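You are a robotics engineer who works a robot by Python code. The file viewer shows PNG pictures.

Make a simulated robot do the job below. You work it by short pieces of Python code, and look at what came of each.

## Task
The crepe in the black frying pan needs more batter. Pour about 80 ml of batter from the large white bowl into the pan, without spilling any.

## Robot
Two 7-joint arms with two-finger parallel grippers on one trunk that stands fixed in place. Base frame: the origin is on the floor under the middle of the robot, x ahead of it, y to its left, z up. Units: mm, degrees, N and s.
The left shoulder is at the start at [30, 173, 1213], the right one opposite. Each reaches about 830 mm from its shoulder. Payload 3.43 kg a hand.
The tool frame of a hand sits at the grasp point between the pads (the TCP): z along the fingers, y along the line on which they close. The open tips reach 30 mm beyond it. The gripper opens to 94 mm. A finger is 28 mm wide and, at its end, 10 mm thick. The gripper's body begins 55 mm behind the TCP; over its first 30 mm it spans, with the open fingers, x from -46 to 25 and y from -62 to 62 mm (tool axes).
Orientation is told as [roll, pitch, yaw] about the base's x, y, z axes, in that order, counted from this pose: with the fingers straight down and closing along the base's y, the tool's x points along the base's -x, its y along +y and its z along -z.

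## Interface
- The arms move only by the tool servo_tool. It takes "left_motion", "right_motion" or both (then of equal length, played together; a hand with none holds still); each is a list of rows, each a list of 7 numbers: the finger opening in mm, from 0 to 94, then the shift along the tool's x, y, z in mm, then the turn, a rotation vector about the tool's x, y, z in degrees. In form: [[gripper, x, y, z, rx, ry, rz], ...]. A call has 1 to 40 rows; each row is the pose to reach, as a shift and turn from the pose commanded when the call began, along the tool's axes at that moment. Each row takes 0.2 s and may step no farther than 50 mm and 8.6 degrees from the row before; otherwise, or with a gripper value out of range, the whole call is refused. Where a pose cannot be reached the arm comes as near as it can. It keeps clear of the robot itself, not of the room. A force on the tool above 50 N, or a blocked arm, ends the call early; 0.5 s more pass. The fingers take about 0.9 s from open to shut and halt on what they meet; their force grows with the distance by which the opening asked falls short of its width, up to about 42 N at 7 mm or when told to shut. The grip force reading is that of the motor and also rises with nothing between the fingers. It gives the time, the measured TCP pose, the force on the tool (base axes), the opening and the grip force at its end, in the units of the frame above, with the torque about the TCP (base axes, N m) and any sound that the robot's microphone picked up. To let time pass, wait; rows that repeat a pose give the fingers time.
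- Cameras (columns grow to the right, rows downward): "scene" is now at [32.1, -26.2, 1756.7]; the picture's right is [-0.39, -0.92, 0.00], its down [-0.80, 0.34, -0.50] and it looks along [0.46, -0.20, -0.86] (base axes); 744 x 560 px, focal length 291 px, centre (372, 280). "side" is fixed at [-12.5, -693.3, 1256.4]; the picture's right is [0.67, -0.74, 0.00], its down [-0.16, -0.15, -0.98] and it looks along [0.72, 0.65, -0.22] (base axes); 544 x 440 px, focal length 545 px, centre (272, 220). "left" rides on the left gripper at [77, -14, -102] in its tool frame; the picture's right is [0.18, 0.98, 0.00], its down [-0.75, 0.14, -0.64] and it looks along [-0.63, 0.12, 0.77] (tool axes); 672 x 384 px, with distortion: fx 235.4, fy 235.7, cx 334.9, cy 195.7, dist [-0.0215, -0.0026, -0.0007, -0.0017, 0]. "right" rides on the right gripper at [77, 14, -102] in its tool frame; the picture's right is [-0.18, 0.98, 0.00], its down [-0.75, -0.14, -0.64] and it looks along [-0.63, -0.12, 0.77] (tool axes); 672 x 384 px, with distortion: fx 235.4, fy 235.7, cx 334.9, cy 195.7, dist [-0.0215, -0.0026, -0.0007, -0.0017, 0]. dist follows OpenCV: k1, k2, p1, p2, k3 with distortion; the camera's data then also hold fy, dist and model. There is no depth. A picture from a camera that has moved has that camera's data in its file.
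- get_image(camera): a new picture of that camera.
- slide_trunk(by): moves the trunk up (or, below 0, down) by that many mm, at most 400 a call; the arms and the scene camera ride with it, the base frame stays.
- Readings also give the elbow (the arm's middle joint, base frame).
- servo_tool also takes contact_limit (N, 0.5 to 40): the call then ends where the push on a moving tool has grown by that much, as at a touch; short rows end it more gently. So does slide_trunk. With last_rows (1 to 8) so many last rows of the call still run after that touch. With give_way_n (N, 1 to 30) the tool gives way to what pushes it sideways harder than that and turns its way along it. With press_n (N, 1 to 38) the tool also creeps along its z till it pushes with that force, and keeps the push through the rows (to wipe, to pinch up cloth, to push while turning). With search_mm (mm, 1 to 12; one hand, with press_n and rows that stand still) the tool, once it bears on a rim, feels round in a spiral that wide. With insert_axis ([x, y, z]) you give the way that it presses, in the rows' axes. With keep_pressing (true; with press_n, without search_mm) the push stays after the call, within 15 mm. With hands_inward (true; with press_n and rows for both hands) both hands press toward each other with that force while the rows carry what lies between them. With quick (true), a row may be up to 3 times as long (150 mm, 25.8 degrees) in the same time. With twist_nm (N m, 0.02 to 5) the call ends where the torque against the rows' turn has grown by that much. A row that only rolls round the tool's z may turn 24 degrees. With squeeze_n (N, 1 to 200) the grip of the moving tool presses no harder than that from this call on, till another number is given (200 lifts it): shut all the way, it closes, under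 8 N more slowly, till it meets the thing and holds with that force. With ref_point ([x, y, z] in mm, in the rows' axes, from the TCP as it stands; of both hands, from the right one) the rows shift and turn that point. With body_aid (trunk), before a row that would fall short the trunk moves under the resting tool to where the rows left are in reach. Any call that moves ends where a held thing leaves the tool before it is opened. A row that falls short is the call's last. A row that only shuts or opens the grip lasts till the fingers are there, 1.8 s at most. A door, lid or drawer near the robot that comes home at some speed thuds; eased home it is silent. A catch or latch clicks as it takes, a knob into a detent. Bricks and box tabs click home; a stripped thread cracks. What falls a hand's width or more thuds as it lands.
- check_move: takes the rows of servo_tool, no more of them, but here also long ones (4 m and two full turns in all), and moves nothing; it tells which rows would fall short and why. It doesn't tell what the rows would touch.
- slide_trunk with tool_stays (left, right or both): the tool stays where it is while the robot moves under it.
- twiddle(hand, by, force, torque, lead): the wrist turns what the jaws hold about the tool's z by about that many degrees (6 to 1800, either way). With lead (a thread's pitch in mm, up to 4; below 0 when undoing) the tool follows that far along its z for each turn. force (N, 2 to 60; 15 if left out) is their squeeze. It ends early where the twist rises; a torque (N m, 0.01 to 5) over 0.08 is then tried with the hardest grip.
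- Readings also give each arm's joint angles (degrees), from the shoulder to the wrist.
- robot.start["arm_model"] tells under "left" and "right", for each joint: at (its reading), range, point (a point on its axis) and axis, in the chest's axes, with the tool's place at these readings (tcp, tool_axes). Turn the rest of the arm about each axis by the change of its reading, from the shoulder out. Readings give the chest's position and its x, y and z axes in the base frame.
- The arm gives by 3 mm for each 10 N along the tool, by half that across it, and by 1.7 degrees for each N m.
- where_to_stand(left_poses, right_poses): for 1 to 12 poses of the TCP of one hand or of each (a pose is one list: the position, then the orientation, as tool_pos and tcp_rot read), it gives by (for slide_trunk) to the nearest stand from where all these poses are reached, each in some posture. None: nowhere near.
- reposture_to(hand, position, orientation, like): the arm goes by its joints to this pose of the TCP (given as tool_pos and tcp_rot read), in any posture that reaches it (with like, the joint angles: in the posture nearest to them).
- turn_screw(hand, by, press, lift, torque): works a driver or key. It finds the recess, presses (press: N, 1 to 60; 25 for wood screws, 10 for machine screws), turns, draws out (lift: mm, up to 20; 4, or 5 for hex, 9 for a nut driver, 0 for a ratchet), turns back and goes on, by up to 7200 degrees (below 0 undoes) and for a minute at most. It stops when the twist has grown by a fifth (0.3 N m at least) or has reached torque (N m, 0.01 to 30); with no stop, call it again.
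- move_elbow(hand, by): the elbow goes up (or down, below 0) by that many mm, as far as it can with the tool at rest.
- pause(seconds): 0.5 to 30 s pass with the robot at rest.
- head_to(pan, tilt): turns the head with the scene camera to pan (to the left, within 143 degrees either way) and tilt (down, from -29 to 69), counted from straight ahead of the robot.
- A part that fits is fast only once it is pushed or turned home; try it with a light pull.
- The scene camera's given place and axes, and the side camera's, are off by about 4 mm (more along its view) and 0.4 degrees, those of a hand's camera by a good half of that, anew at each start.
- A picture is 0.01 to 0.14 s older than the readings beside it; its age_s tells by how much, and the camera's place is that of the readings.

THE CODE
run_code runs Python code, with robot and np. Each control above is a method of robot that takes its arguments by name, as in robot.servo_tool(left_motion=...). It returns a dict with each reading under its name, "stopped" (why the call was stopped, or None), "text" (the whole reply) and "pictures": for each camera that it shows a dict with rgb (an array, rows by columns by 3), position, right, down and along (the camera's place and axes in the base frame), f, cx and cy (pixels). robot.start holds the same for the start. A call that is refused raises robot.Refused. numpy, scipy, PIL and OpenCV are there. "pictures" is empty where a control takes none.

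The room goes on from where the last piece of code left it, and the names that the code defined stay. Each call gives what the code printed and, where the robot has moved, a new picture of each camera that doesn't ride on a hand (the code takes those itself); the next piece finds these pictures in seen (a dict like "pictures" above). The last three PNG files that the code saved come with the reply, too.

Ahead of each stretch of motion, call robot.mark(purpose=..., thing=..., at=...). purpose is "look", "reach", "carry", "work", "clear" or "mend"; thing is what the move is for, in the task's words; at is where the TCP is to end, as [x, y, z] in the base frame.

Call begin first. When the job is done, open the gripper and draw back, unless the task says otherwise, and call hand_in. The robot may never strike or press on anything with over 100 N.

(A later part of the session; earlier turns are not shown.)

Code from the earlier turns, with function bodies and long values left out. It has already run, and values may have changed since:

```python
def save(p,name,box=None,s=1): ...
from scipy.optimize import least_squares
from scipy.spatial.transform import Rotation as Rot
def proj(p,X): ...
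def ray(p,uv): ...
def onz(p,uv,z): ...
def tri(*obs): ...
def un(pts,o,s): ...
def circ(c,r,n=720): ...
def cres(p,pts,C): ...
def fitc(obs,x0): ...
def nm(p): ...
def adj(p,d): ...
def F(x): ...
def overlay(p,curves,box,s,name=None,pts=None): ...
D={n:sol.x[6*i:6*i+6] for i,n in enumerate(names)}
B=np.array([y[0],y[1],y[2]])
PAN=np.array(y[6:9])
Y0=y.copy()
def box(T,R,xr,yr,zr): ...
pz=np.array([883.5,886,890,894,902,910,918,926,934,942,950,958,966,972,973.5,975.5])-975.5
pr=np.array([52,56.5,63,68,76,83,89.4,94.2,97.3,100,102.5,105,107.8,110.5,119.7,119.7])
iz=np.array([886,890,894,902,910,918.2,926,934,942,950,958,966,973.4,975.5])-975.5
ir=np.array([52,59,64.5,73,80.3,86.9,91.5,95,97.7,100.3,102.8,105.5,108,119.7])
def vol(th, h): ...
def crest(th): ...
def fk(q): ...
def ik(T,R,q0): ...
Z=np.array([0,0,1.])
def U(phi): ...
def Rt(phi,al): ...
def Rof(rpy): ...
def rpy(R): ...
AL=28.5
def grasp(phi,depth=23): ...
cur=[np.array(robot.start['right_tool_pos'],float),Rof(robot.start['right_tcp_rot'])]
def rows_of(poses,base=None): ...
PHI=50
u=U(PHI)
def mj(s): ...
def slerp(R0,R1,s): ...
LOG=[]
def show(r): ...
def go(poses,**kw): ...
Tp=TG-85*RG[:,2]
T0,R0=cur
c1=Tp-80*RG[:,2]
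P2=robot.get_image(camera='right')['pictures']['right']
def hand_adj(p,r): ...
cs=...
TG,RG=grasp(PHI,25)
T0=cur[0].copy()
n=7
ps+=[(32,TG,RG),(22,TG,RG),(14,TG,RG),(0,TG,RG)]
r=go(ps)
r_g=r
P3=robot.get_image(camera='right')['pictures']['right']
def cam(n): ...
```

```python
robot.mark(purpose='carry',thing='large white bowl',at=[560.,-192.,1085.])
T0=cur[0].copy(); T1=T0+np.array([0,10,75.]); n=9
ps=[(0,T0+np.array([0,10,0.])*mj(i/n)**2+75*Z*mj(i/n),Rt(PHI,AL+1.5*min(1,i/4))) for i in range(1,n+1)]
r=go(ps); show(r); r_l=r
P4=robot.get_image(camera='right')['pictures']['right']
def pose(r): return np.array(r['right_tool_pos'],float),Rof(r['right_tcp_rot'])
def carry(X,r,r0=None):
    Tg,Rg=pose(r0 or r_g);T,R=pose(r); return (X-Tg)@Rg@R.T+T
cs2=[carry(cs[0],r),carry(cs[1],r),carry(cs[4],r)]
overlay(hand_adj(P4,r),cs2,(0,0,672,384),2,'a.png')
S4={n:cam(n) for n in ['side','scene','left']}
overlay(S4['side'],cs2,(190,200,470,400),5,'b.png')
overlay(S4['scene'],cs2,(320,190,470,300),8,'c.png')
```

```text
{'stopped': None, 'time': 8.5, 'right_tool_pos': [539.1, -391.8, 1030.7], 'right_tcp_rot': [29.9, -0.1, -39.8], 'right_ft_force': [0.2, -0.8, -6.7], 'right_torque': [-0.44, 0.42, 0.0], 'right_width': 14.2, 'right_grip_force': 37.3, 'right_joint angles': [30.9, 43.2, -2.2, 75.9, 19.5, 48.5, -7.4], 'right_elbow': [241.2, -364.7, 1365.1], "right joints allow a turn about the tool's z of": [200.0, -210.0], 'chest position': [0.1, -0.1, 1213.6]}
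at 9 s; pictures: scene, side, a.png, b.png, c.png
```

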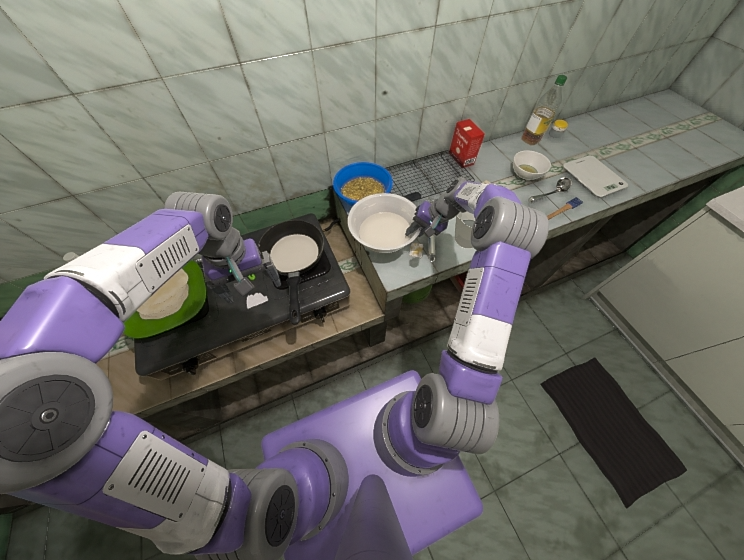

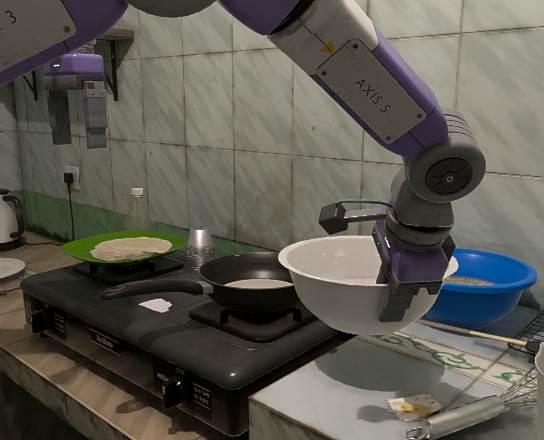

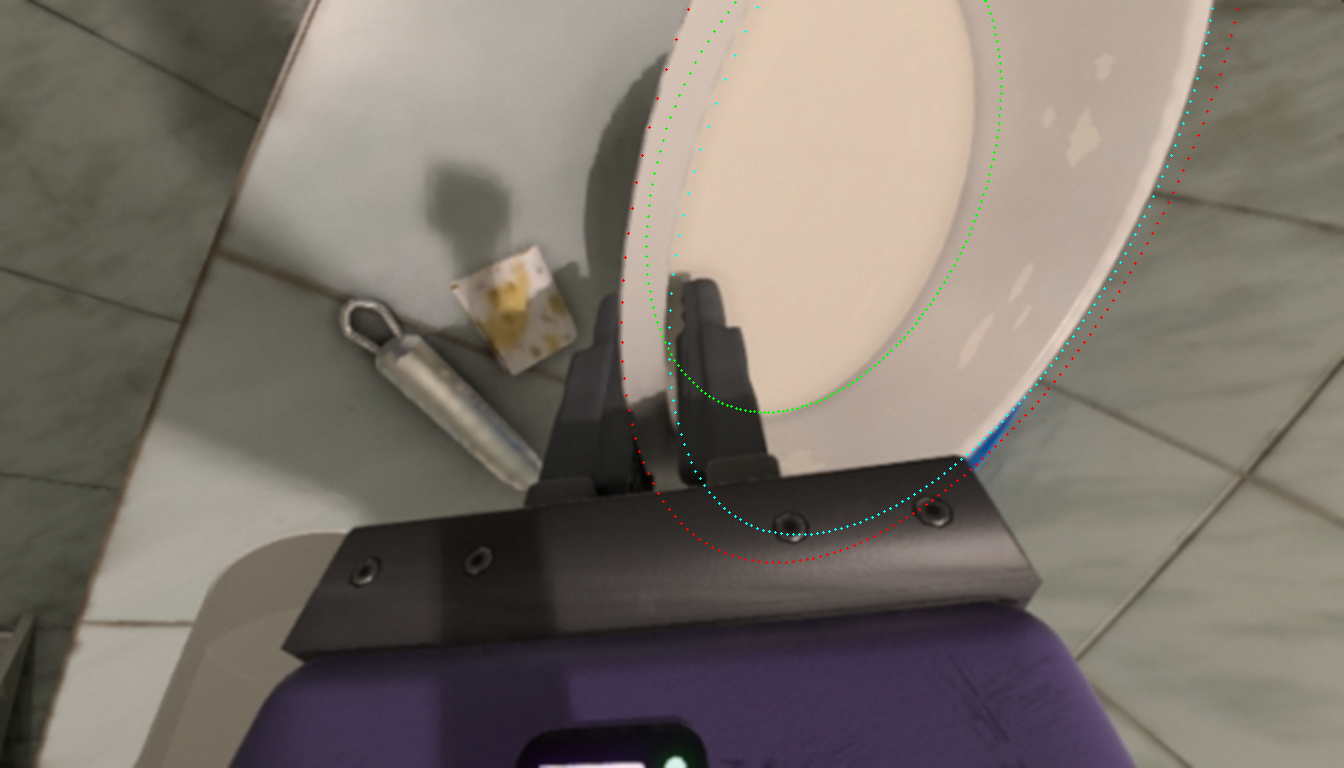

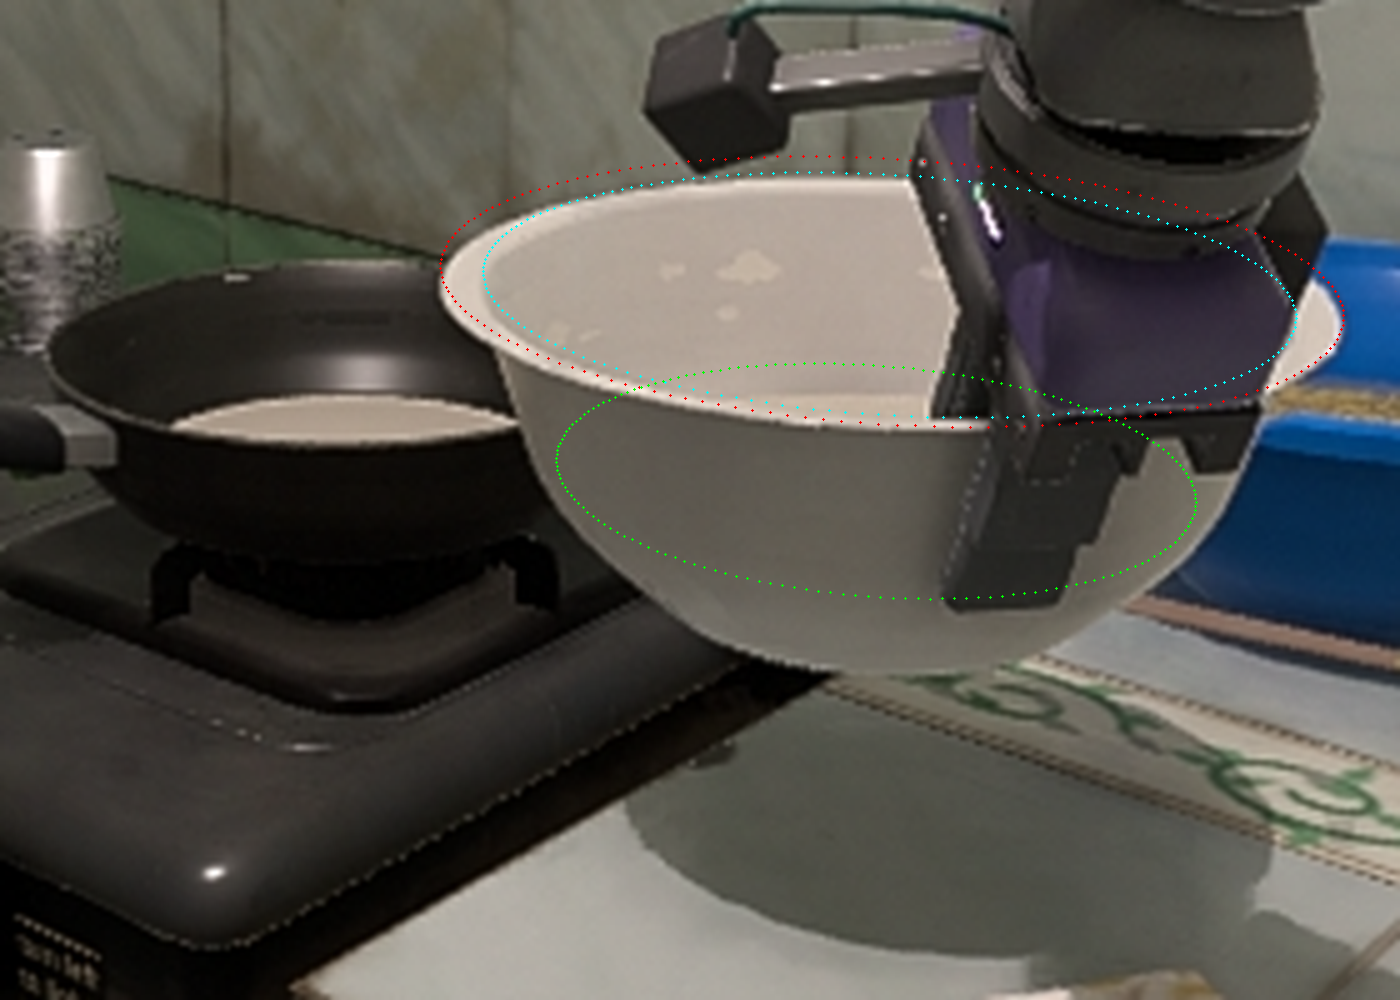

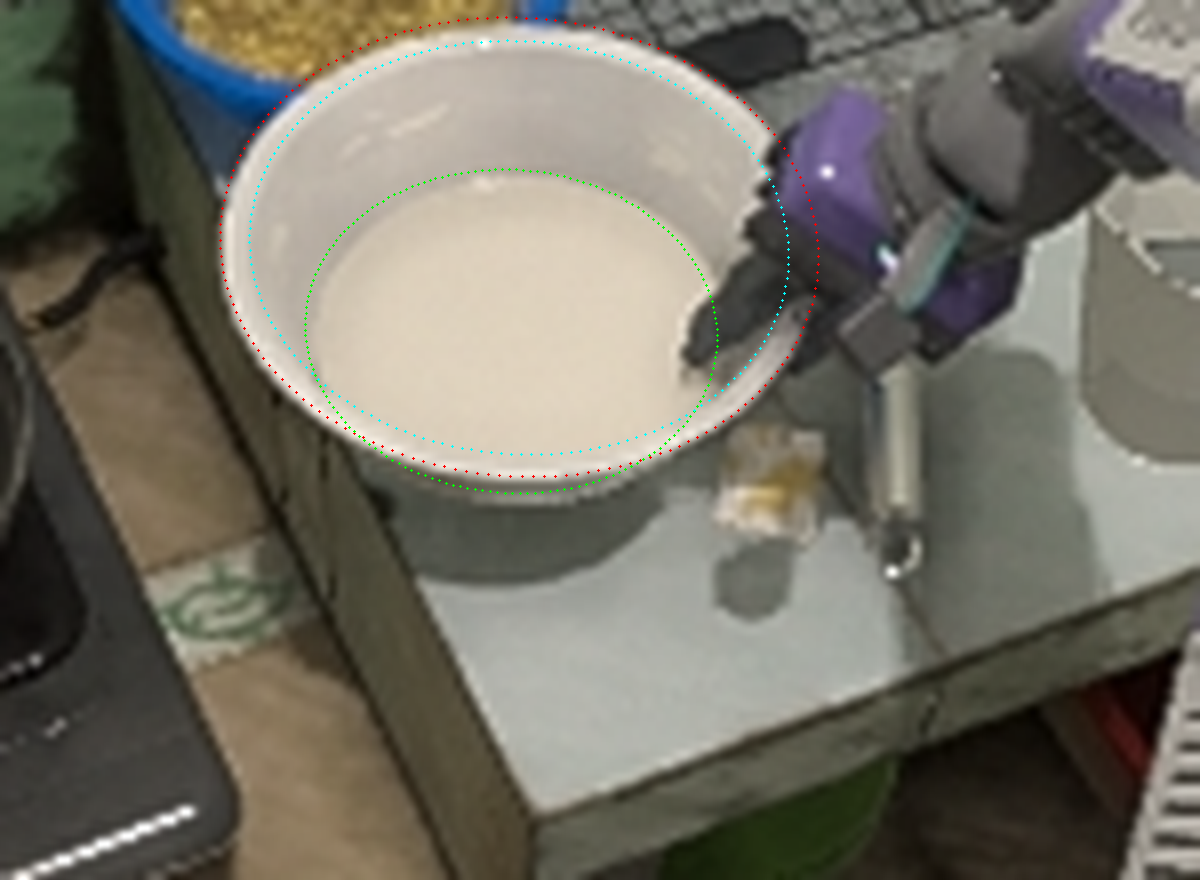

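```python
def bowl_frame(x):  # centre xyz, tilt toward u, side tilt
    v=np.cross(Z,u)
    return x[:3],(Rot.from_rotvec(np.radians(x[3])*v)*Rot.from_rotvec(np.radians(x[4])*u)).as_matrix()@np.c_[u,v,Z]
def ring(c,R,rad=119.65,z=0): return circ([0,0,z],rad)@R.T+c
def vis(p,X):
    d=X-p['position']; return X[(d@p['along'])/np.linalg.norm(d,axis=1)>0.4]
def fitbowl(obs,x0):
    f=lambda x: np.concatenate([cres(p,pts,vis(p,ring(*bowl_frame(x)))) for p,pts in obs])
    s=least_squares(f,x0); return s.x,s.fun
obs=[(S4['side'],un([(440,283),(480,235),(560,205),(700,181),(880,176),(1343,325),(1310,372),(950,431),(800,425),(640,398),(520,356),(460,318)],(190,200),5)),
(S4['scene'],un([(222,250),(250,155),(350,60),(500,24),(640,48),(760,130),(770,385),(680,452),(530,482),(380,450),(270,365)],(320,190),8)),
(hand_adj(P4,r_l),un([(689,10),(655,110),(630,210),(621,310),(626,390),(1212,10),(1195,100),(1158,195),(1090,305),(1020,398),(975,448)],(0,0),2))]
xb,res=fitbowl(obs,[605,-313,1048,0,0]); print(xb,res)
cb,Rbw=bowl_frame(xb); T,R=pose(r_l)
cT=(cb-T)@R; RT=R.T@Rbw   # bowl in tool frame
lipT=cT+119.65*RT[:,0]; print(cT,lipT,RT)
def tool_for(lip,th):
    _,Rw=bowl_frame(np.array([0,0,0,th,0.])); R=Rw@RT.T
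    return lip-R@lipT,R
aa=np.linspace(0,2*np.pi,120); zi=np.linspace(pz[0],0,60)
surf=np.concatenate([np.c_[rr*np.cos(aa),rr*np.sin(aa),np.full(120,z)] for z,rr in list(zip(zi,np.interp(zi,pz,pr)))+[(pz[0],k) for k in range(0,52,5)]])
from scipy.spatial import cKDTree
hd=np.array([414.8,54,950.6]); hdir=(hd-PAN);hdir[2]=0;hdir/=np.linalg.norm(hdir)
pantree=cKDTree(circ(PAN,114.3)); htree=cKDTree(np.array([PAN+hdir*s+Z*(min(25,(s-114)*0.25)) for s in np.linspace(114,310,50)]))
def clear(T,R):
    X=(surf@RT.T+cT)@R.T+T
    return round(pantree.query(X)[0].min(),1),round(htree.query(X)[0].min(),1),round(X[:,2].min(),1)
for off in (20,30):
  for th,zl in ((20,1015),(25,1005),(29,998),(33,992),(37,988)):
    T,R=tool_for(np.r_[PAN[:2],zl]-off*u,th); print(off,th,zl,T,rpy(R),clear(T,R))
```

```text
[ 605.42 -313.17 1046.36   -0.26    0.34] [-0.59  0.67  0.82  0.29 -0.36 -0.02  1.06  0.88 -0.01 -0.32 -0.11 -0.36  0.25  0.47 -0.23 -0.3  -0.12  0.31 -0.46 -0.59 -0.28  0.1   0.66  0.65  0.54 -0.72
 -0.41 -0.13  1.79 -1.87 -2.37  0.87  1.31  0.59]
[-0.64 96.98 37.7 ] [ -1.06 200.97  96.88] [[-0.    1.   -0.01]
 [ 0.87  0.01  0.49]
 [ 0.49 -0.   -0.87]]
20 20 1015 [ 563.97 -187.61 1076.84] [  9.64  -0.34 -39.66] (np.float64(14.3), np.float64(67.7), np.float64(951.7))
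20 25 1005 [ 567.96 -182.85 1085.29] [  4.64  -0.31 -39.63] (np.float64(13.3), np.float64(65.8), np.float64(950.2))
20 29 998 [ 571.88 -178.18 1092.62] [  0.64  -0.29 -39.61] (np.float64(13.1), np.float64(64.8), np.float64(950.3))
20 33 992 [ 576.44 -172.74 1100.48] [ -3.36  -0.26 -39.59] (np.float64(13.7), np.float64(64.0), np.float64(951.2))
20 37 988 [ 581.61 -166.58 1109.82] [ -7.36  -0.23 -39.58] (np.float64(16.5), np.float64(64.4), np.float64(953.9))
30 20 1015 [ 557.54 -195.27 1076.84] [  9.64  -0.34 -39.66] (np.float64(16.0), np.float64(72.4), np.float64(951.7))
30 25 1005 [ 561.53 -190.51 1085.29] [  4.64  -0.31 -39.63] (np.float64(14.4), np.float64(70.6), np.float64(950.2))
30 29 998 [ 565.46 -185.84 1092.62] [  0.64  -0.29 -39.61] (np.float64(14.2), np.float64(69.4), np.float64(950.3))
30 33 992 [ 570.02 -180.4  1100.48] [ -3.36  -0.26 -39.59] (np.float64(14.8), np.float64(68.5), np.float64(951.2))
30 37 988 [ 575.19 -174.24 1109.82] [ -7.36  -0.23 -39.58] (np.float64(17.3), np.float64(68.4), np.float64(953.9))
at 9 s; pictures: none, as the robot has not moved
```

```python
def zl(th): return np.interp(th,[0,20,25,29,33,37,42],[1065,1022,1011,1004,998,993,988])
LXY=PAN[:2]-25*u[:2]
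def pour_pose(th): return tool_for(np.r_[LXY,zl(th)],th)
T0,R0=cur; L0=T0+R0@lipT
T1,R1=pour_pose(24); L1=T1+R1@lipT
n=21; ps=[]
for i in range(1,n+1):
    s=mj(min(1,i/17)); a=mj(np.clip((i-6)/15,0,1))
    R=slerp(R0,R1,a); L=L0+(L1-L0)*s; L[2]=zl(24*a)+(L0[2]-zl(0))*(1-mj(min(1,i/8)))
    ps.append((0,L-R@lipT,R))
print([clear(p[1],p[2])[0] for p in ps])
chk=robot.check_move(right_motion=rows_of(ps))['text']; print(chk)
assert min(clear(p[1],p[2])[0] for p in ps)>15 and 'every row' in chk
robot.mark(purpose='carry',thing='large white bowl',at=[float(v) for v in T1])
r=go(ps); show(r); TH=24
robot.mark(purpose='work',thing='batter from the large white bowl into the pan',at=[float(v) for v in pour_pose(32)[0]])
w0=robot.pause(seconds=3); print(w0['text'])
def look(r):
    S={n:cam(n) for n in ['side','scene','left']}
    S['right']=hand_adj(robot.get_image(camera='right')['pictures']['right'],r); S['r']=r
    return S
def rimw(r,rad=119.65,z=0):
    T,R=pose(r); return ring(T+R@cT,R@RT,rad,z)
S5=look(w0)
overlay(S5['right'],[vis(S5['right'],c) for c in [rimw(w0),cs[2],cs[3]]],(300,0,672,260),3.5,'a.png')
overlay(S5['left'],[rimw(w0),cs[2],cs[3]],(60,60,340,260),4.5,'b.png')
overlay(S5['scene'],[rimw(w0),cs[2],cs[3]],(245,190,395,300),8,'c.png')
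```

```text
[np.float64(128.5), np.float64(127.4), np.float64(124.5), np.float64(119.0), np.float64(110.9), np.float64(100.5), np.float64(87.7), np.float64(73.4), np.float64(59.6), np.float64(47.8), np.float64(38.8), np.float64(32.2), np.float64(27.8), np.float64(25.0), np.float64(23.3), np.float64(22.2), np.float64(21.4), np.float64(20.8), np.float64(20.4), np.float64(20.2), np.float64(20.2)]
every row is in reach
{'stopped': None, 'time': 13.9, 'right_tool_pos': [563.6, -187.1, 1089.7], 'right_tcp_rot': [5.7, -0.1, -39.7], 'right_ft_force': [-0.2, 0.2, -6.9], 'right_torque': [-0.5, 0.42, 0.01], 'right_width': 14.2, 'right_grip_force': 37.8, 'right_joint angles': [-13.4, 45.1, -22.2, 78.0, 0.0, 54.6, 36.9], 'right_elbow': [277.3, -202.5, 1420.8], "right joints allow a turn about the tool's z of": [170.0, -240.0], 'chest position': [0.2, -0.2, 1212.3]}
time: 16.9
left_tool_pos: [418.8, 94.9, 1217.0]
left_tcp_rot: [0.1, 0.0, 0.0]
left_ft_force: [1.2, 0.2, -0.2]
left_mean force: [0.0, 0.09, 0.01]
left_torque: [-0.02, 0.04, -0.01]
left_width: 94.1
left_grip_force: 0.1
left_joint angles: [-20.1, 19.6, 0.4, 101.4, -20.5, 67.7, 29.8]
left_elbow: [162.5, 226.2, 1504.9]
right_tool_pos: [564.3, -188.9, 1089.5]
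right_tcp_rot: [5.7, -0.2, -39.7]
right_ft_force: [1.1, -0.6, -5.6]
right_mean force: [-0.01, 0.11, -6.05]
right_torque: [-0.5, 0.39, -0.01]
right_width: 14.2
right_grip_force: 37.8
right_joint angles: [-13.4, 45.1, -22.2, 78.0, 0.0, 54.6, 36.9]
right_elbow: [280.7, -201.8, 1423.2]
trunk travel left (down, up): [-330.0, 80.0]
chest position: [0.1, -0.3, 1212.3]
chest axes: [[1.0, 0.0, -0.0005], [0.0, 1.0, 0.0001], [0.0005, -0.0001, 1.0]]
head pan, tilt: [-22.8, 59.8]
at 17 s; pictures: scene, side, a.png, b.png, c.png
```

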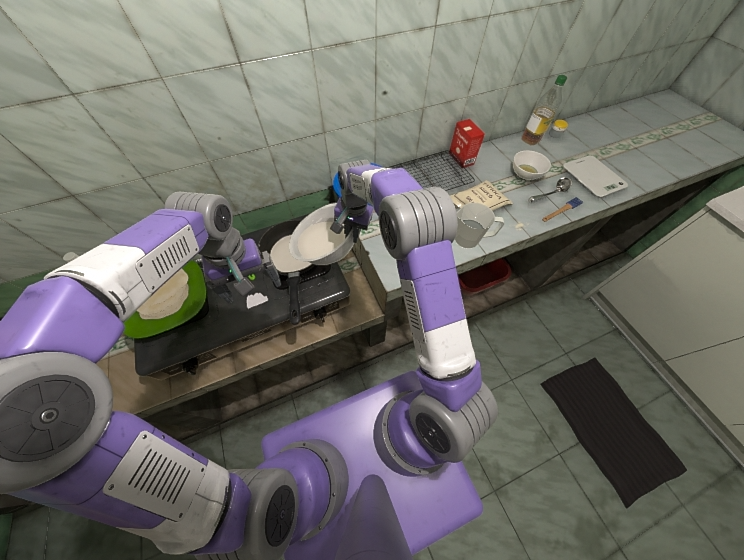

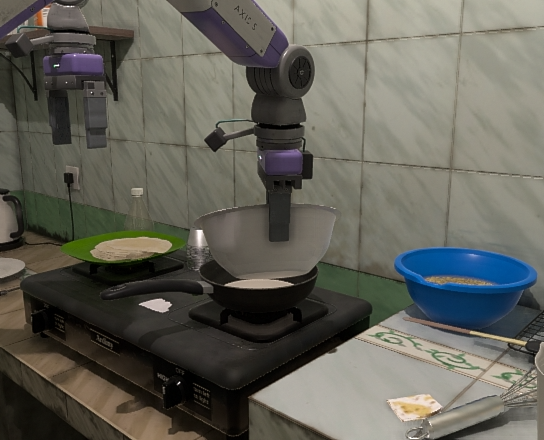

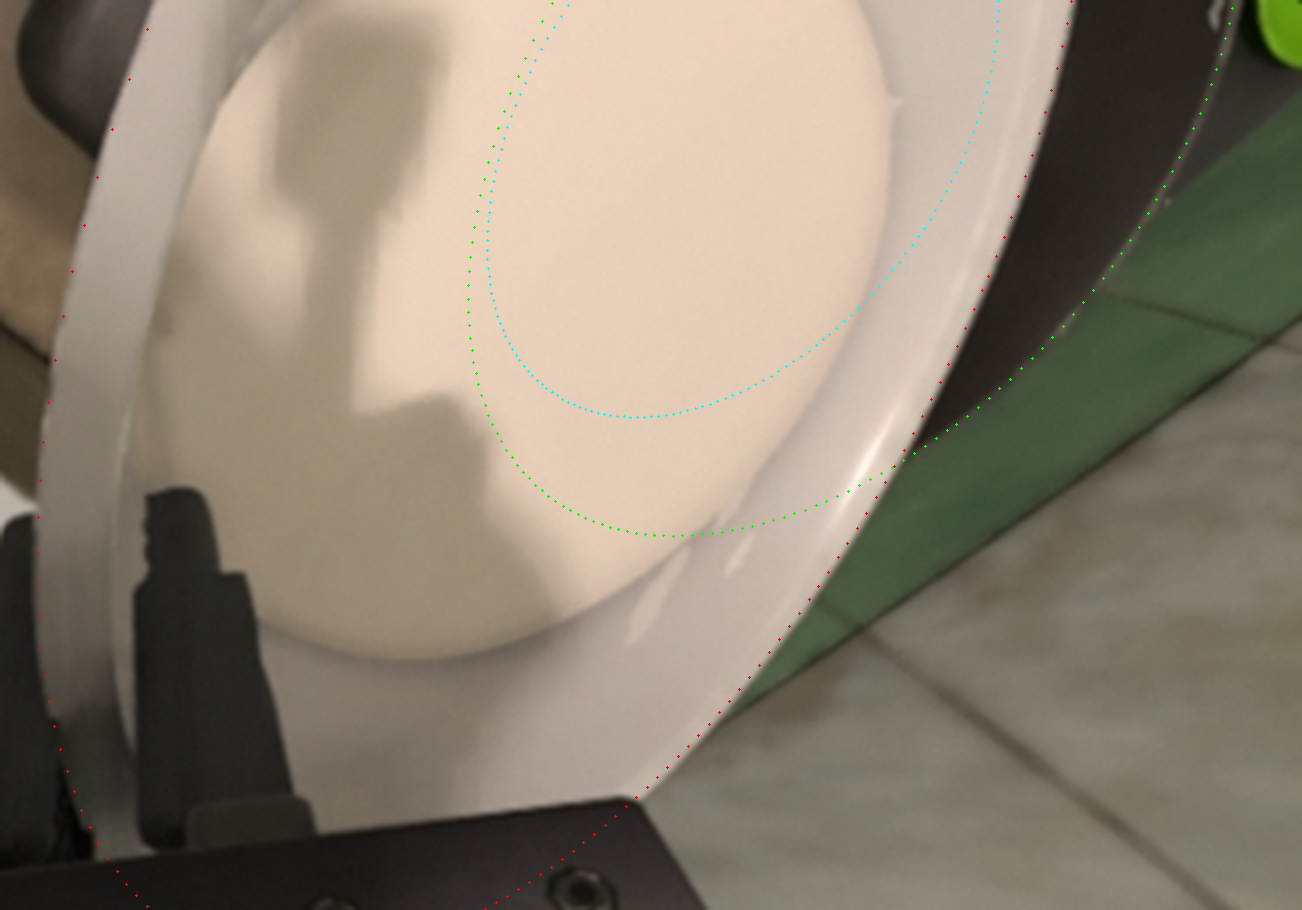

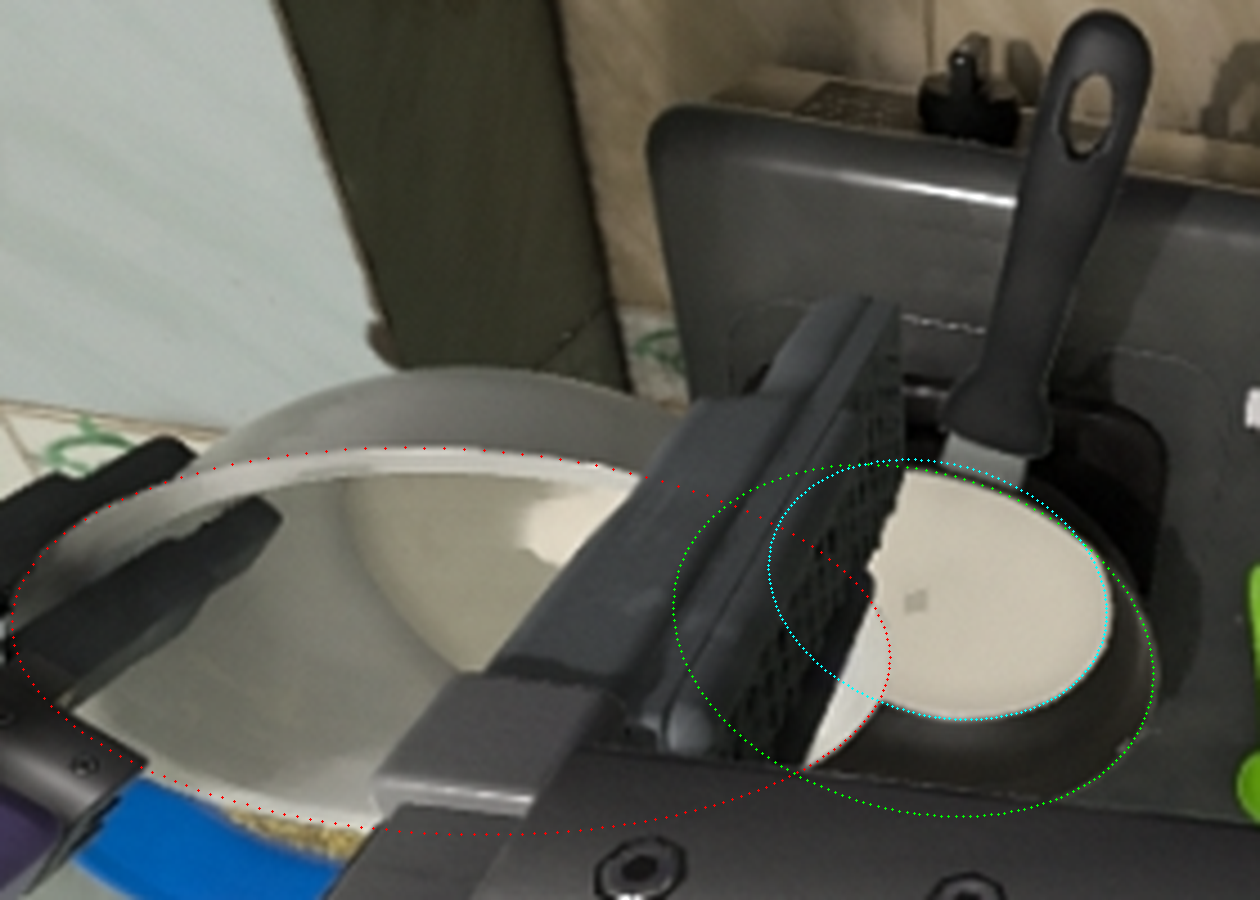

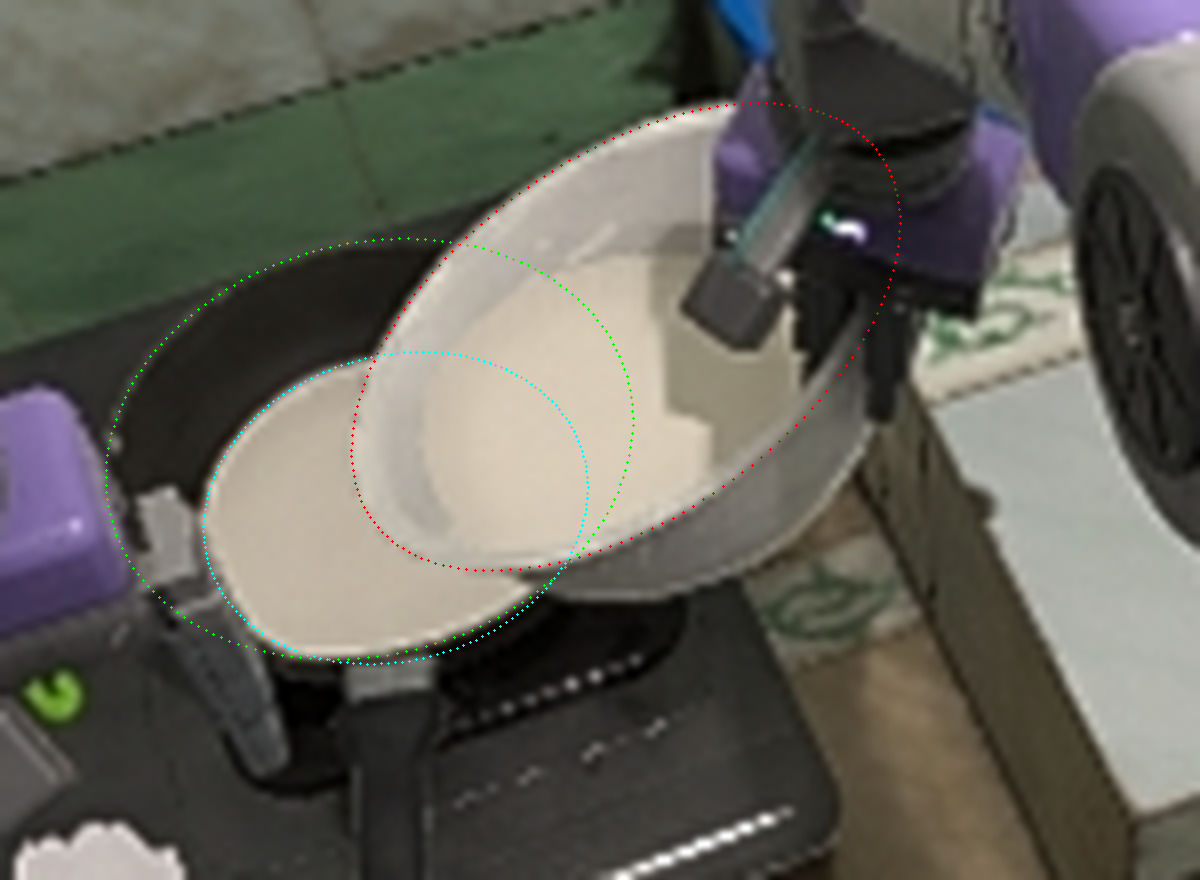

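```python
def bowlw(r):
    T,R=pose(r); c=T+R@cT; Rw=R@RT
    return c,Rw,np.degrees(np.arccos(Rw[2,2]))
def wall_hit(p,uv,r):
    c,Rw,_=bowlw(r); o=(p['position']-c)@Rw; out=[]
    for d in ray(p,uv)@Rw:
        t=np.linspace(0,1300,13000); X=o+t[:,None]*d
        m=(X[:,2]<0)&((np.hypot(X[:,0],X[:,1])>np.interp(X[:,2],iz,ir))|(X[:,2]<iz[0]))
        out.append(X[m.argmax()])
    X=np.array(out); return X,(X@Rw.T)[:,2]
c,Rw,th=bowlw(w0); print(c,th,rimw(w0)[rimw(w0)[:,2].argmin()])
X,h=wall_hit(S5['right'],un([(862,10),(888,80),(890,170),(878,260),(840,360),(770,460),(690,540),(600,602),(510,645),(420,660),(330,648),(270,622),(290,10),(245,65)],(300,0),3.5),w0)
print(np.c_[X,h,[vol(th,k) for k in h]]); print(crest(th),-119.7*np.sin(np.radians(th)))
X,h=wall_hit(S5['scene'],un([(452,525),(425,460),(428,390),(470,325),(540,280),(620,255)],(245,190),8),w0)
print(np.c_[X,h,[vol(th,k) for k in h]])
X,h=wall_hit(S5['left'],un([(348,490),(362,550),(400,615),(455,668)],(60,60),4.5),w0)
print(np.c_[X,h,[vol(th,k) for k in h]])
```

```text
[ 628.9  -112.25 1061.62] 23.943246579809845 [ 700.01  -29.16 1013.06]
[[ 83.89  55.11 -25.41 -57.15 537.74]
 [ 92.67  42.07 -21.06 -56.76 546.81]
 [ 99.65  24.42 -18.44 -57.25 535.45]
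 [103.13   5.42 -16.38 -56.82 545.61]
 [101.7  -17.32 -16.54 -56.42 554.89]
 [ 92.73 -41.99 -20.87 -56.8  546.  ]
 [ 77.61 -62.61 -27.55 -56.81 545.74]
 [ 56.76 -78.2  -36.8  -56.83 545.26]
 [ 32.57 -86.88 -46.61 -56.   565.12]
 [  7.94 -85.98 -58.   -56.41 555.13]
 [-16.43 -74.97 -69.43 -56.95 542.51]
 [-31.38 -61.95 -76.93 -57.71 524.57]
 [-19.91  72.92 -70.7  -56.38 556.01]
 [-27.82  66.22 -74.65 -56.8  546.03]]
-45.74909752896008 -48.57803603355071
[[ 65.03  74.83 -29.09 -52.82 643.18]
 [ 89.94  46.48 -22.65 -57.1  538.79]
 [102.06  13.88 -16.95 -56.88 544.07]
 [100.06 -22.74 -18.18 -57.27 534.91]
 [ 84.09 -54.45 -26.13 -58.13 514.89]
 [ 58.85 -76.73 -36.58 -57.47 530.12]]
[[-49.74 -32.16 -85.4  -57.94 519.3 ]
 [-36.12 -56.1  -79.42 -58.04 516.88]
 [-15.09 -75.84 -68.83 -56.94 542.54]
 [  9.55 -86.35 -57.38 -56.5  553.04]]
at 17 s; pictures: none, as the robot has not moved
```

```python
def tilt_to(th,n,hold=0):
    global TH
    ps=[(0,*pour_pose(TH+(th-TH)*(0.5-0.5*np.cos(np.pi*i/n)))) for i in range(1,n+1)]
    ps+=[ps[-1]]*hold
    r=go(ps); TH=th; return r
def views(S):
    overlay(S['right'],[],(300,0,672,260),3.5,'a.png')
    overlay(S['left'],[cs[3]],(210,140,330,250),8,'b.png')
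    overlay(S['scene'],[cs[3]],(245,190,395,300),8,'c.png')
r=tilt_to(30,10,3); show(r); print(bowlw(r)[2])
S6=look(r); views(S6)
```

```text
{'stopped': None, 'time': 19.6, 'right_tool_pos': [569.8, -181.8, 1100.9], 'right_tcp_rot': [-0.3, -0.2, -39.4], 'right_ft_force': [0.9, 0.9, -6.9], 'right_mean force': [0.44, -0.37, -5.75], 'right_torque': [-0.46, 0.4, -0.01], 'right_width': 14.2, 'right_grip_force': 37.9, 'right_joint angles': [-16.2, 48.8, -24.3, 70.7, -2.7, 63.0, 40.4], 'right_elbow': [288.5, -182.2, 1410.8], "right joints allow a turn about the tool's z of": [160.0, -240.0], 'chest position': [0.0, -0.2, 1212.3]}
29.942903281190816
at 20 s; pictures: scene, side, a.png, b.png, c.png
```

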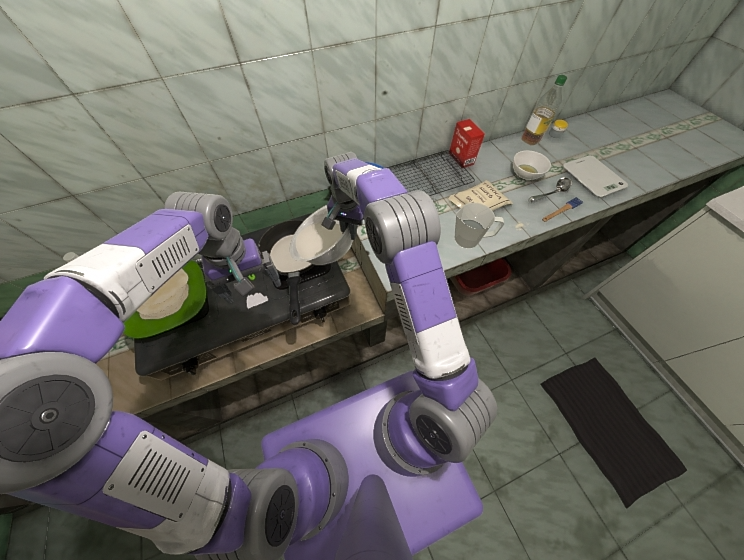

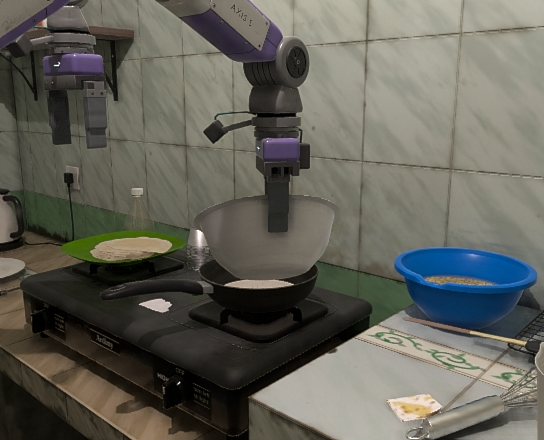

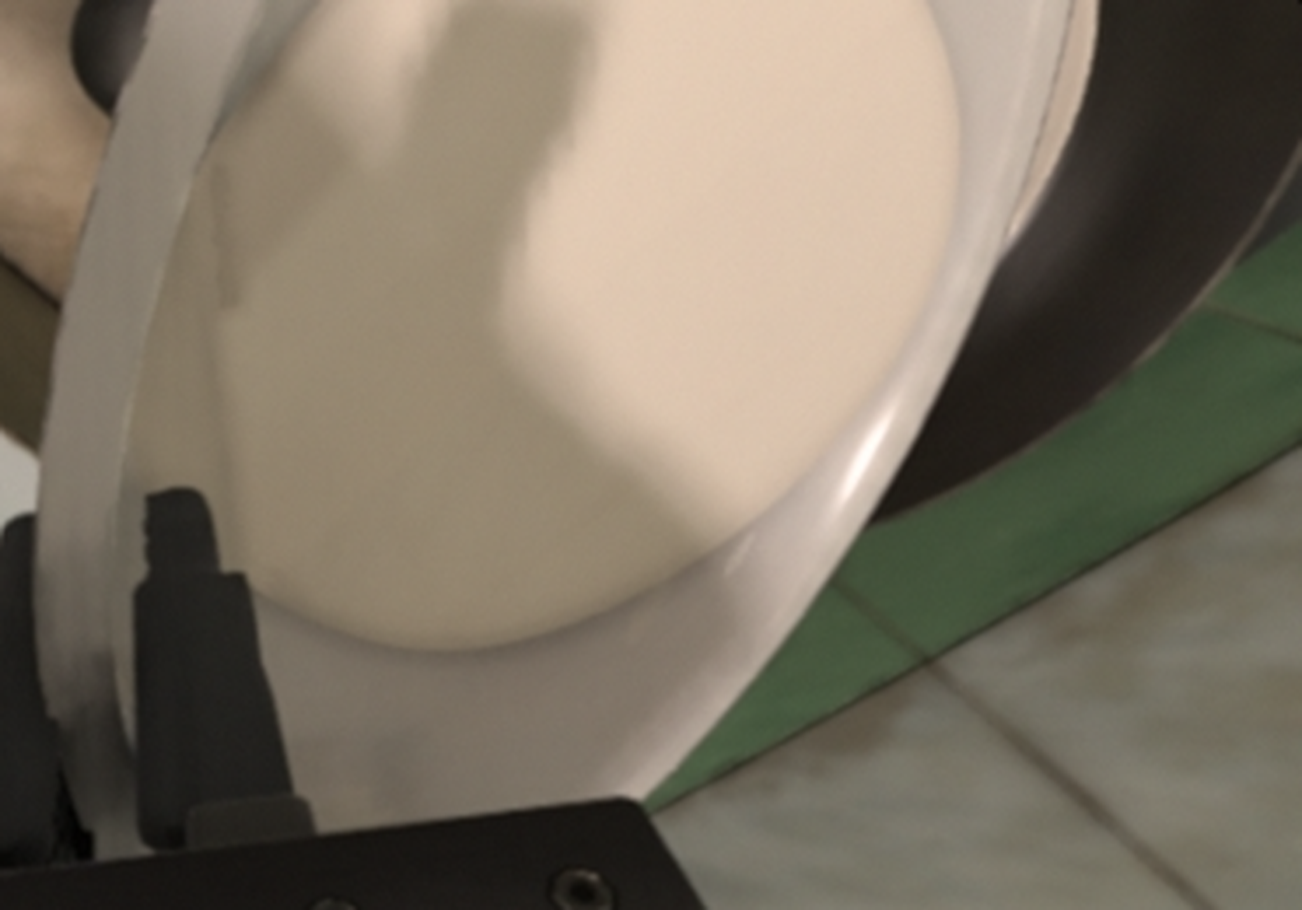

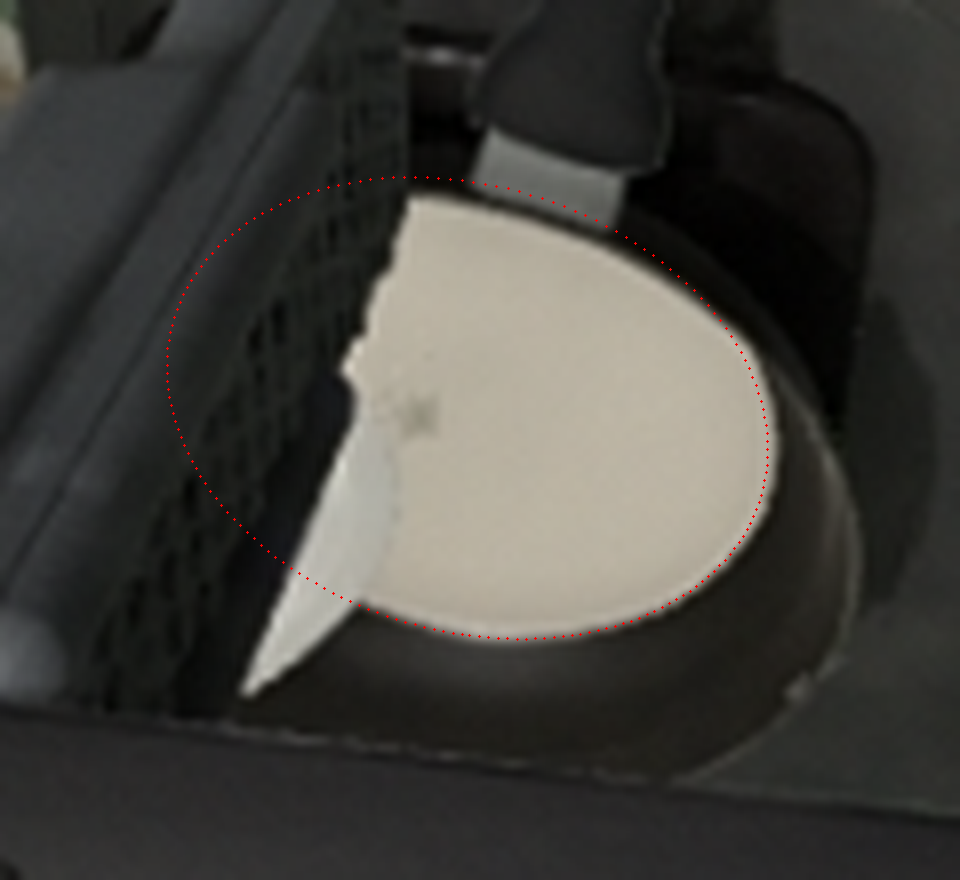

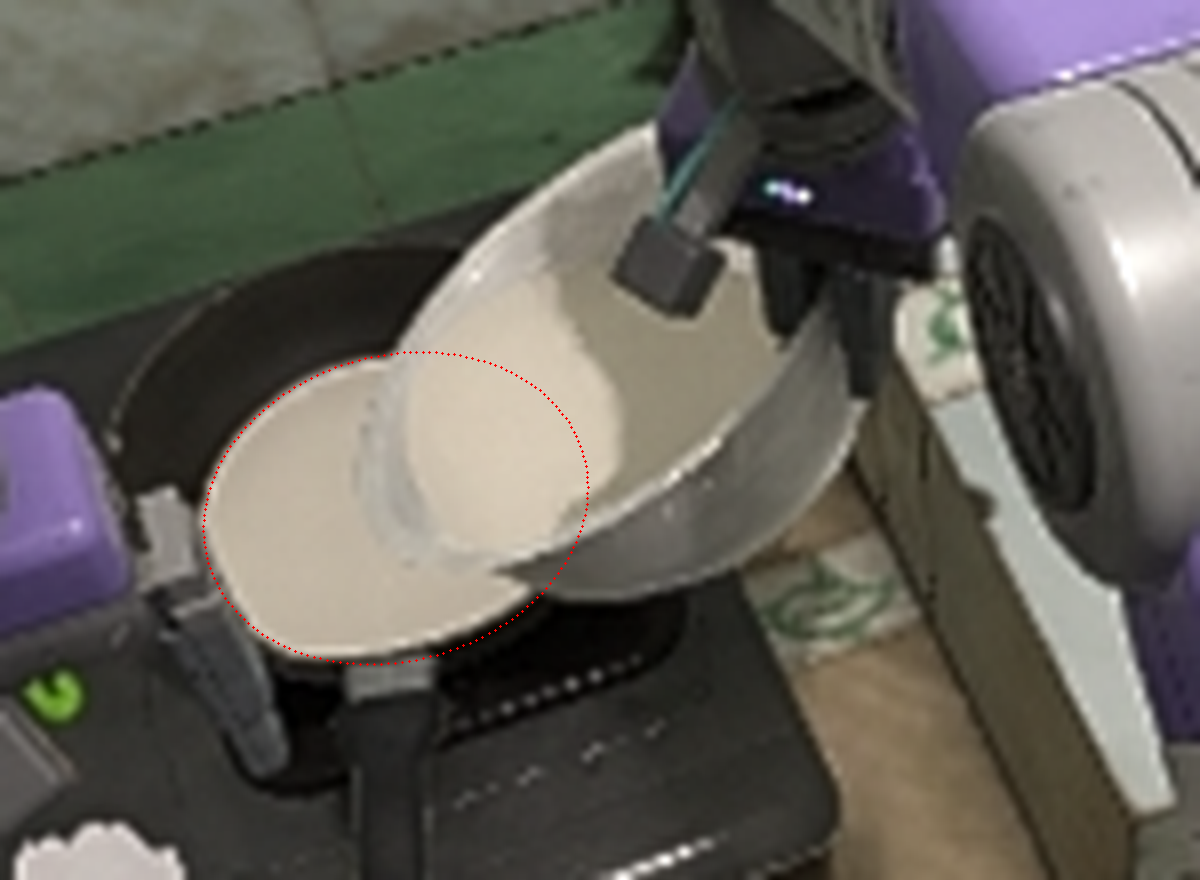

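```python
def level(S,pts):
    th=bowlw(S['r'])[2]
    X,h=wall_hit(S['right'],un(pts,(300,0),3.5),S['r']); v=np.array([vol(th,k) for k in h])
    print(np.c_[X,h,v]); print('th',th,'crest',crest(th),'V',v.mean())
level(S6,[(933,10),(957,100),(957,200),(935,290),(895,365),(830,450),(750,525),(660,585),(560,632),(450,651),(350,637),(275,603),(310,10),(260,75)])
r=tilt_to(33,7); show(r)
w1=robot.pause(seconds=1.5); show(w1)
S7=look(w1); views(S7)
```

```text
[[ 88.18  53.44 -16.71 -58.42 510.3 ]
 [ 98.06  37.09 -11.7  -59.03 496.49]
 [104.56  17.68  -7.92 -59.03 496.38]
 [106.58  -1.16  -6.48 -58.82 501.18]
 [104.5  -18.02  -7.91 -59.04 496.1 ]
 [ 97.33 -38.54 -12.1  -59.12 494.42]
 [ 84.56 -57.71 -19.11 -58.84 500.66]
 [ 66.79 -73.42 -28.93 -58.51 508.34]
 [ 43.38 -84.68 -41.13 -57.41 533.9 ]
 [ 15.67 -85.87 -56.64 -57.03 543.03]
 [-10.31 -74.82 -70.83 -56.33 559.66]
 [-28.71 -58.57 -80.86 -55.82 572.1 ]
 [-15.65  72.06 -72.7  -55.08 590.45]
 [-23.84  63.79 -78.14 -55.72 574.7 ]]
th 29.942903281190816 crest -55.72646620644193 V 526.9788727632061
{'stopped': None, 'time': 21.3, 'right_tool_pos': [574.1, -176.9, 1106.1], 'right_tcp_rot': [-3.4, -0.1, -39.5], 'right_ft_force': [-0.4, 0.2, -7.0], 'right_torque': [-0.43, 0.33, 0.01], 'right_width': 14.2, 'right_grip_force': 37.9, 'right_joint angles': [-17.1, 51.3, -25.0, 65.9, -3.7, 67.9, 41.8], 'right_elbow': [294.8, -172.4, 1398.3], "right joints allow a turn about the tool's z of": [160.0, -240.0], 'chest position': [0.3, -0.2, 1212.3]}
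{'stopped': None, 'time': 22.8, 'right_tool_pos': [573.9, -176.9, 1106.4], 'right_tcp_rot': [-3.3, 0.0, -39.5], 'right_ft_force': [0.0, 0.1, -5.4], 'right_mean force': [0.04, -0.04, -5.59], 'right_torque': [-0.39, 0.29, 0.01], 'right_width': 14.2, 'right_grip_force': 37.3, 'right_joint angles': [-17.1, 51.3, -25.0, 66.0, -3.6, 67.9, 41.7], 'right_elbow': [292.9, -173.3, 1401.7], 'chest position': [0.1, -0.3, 1212.3]}
at 23 s; pictures: scene, side, a.png, b.png, c.png
```

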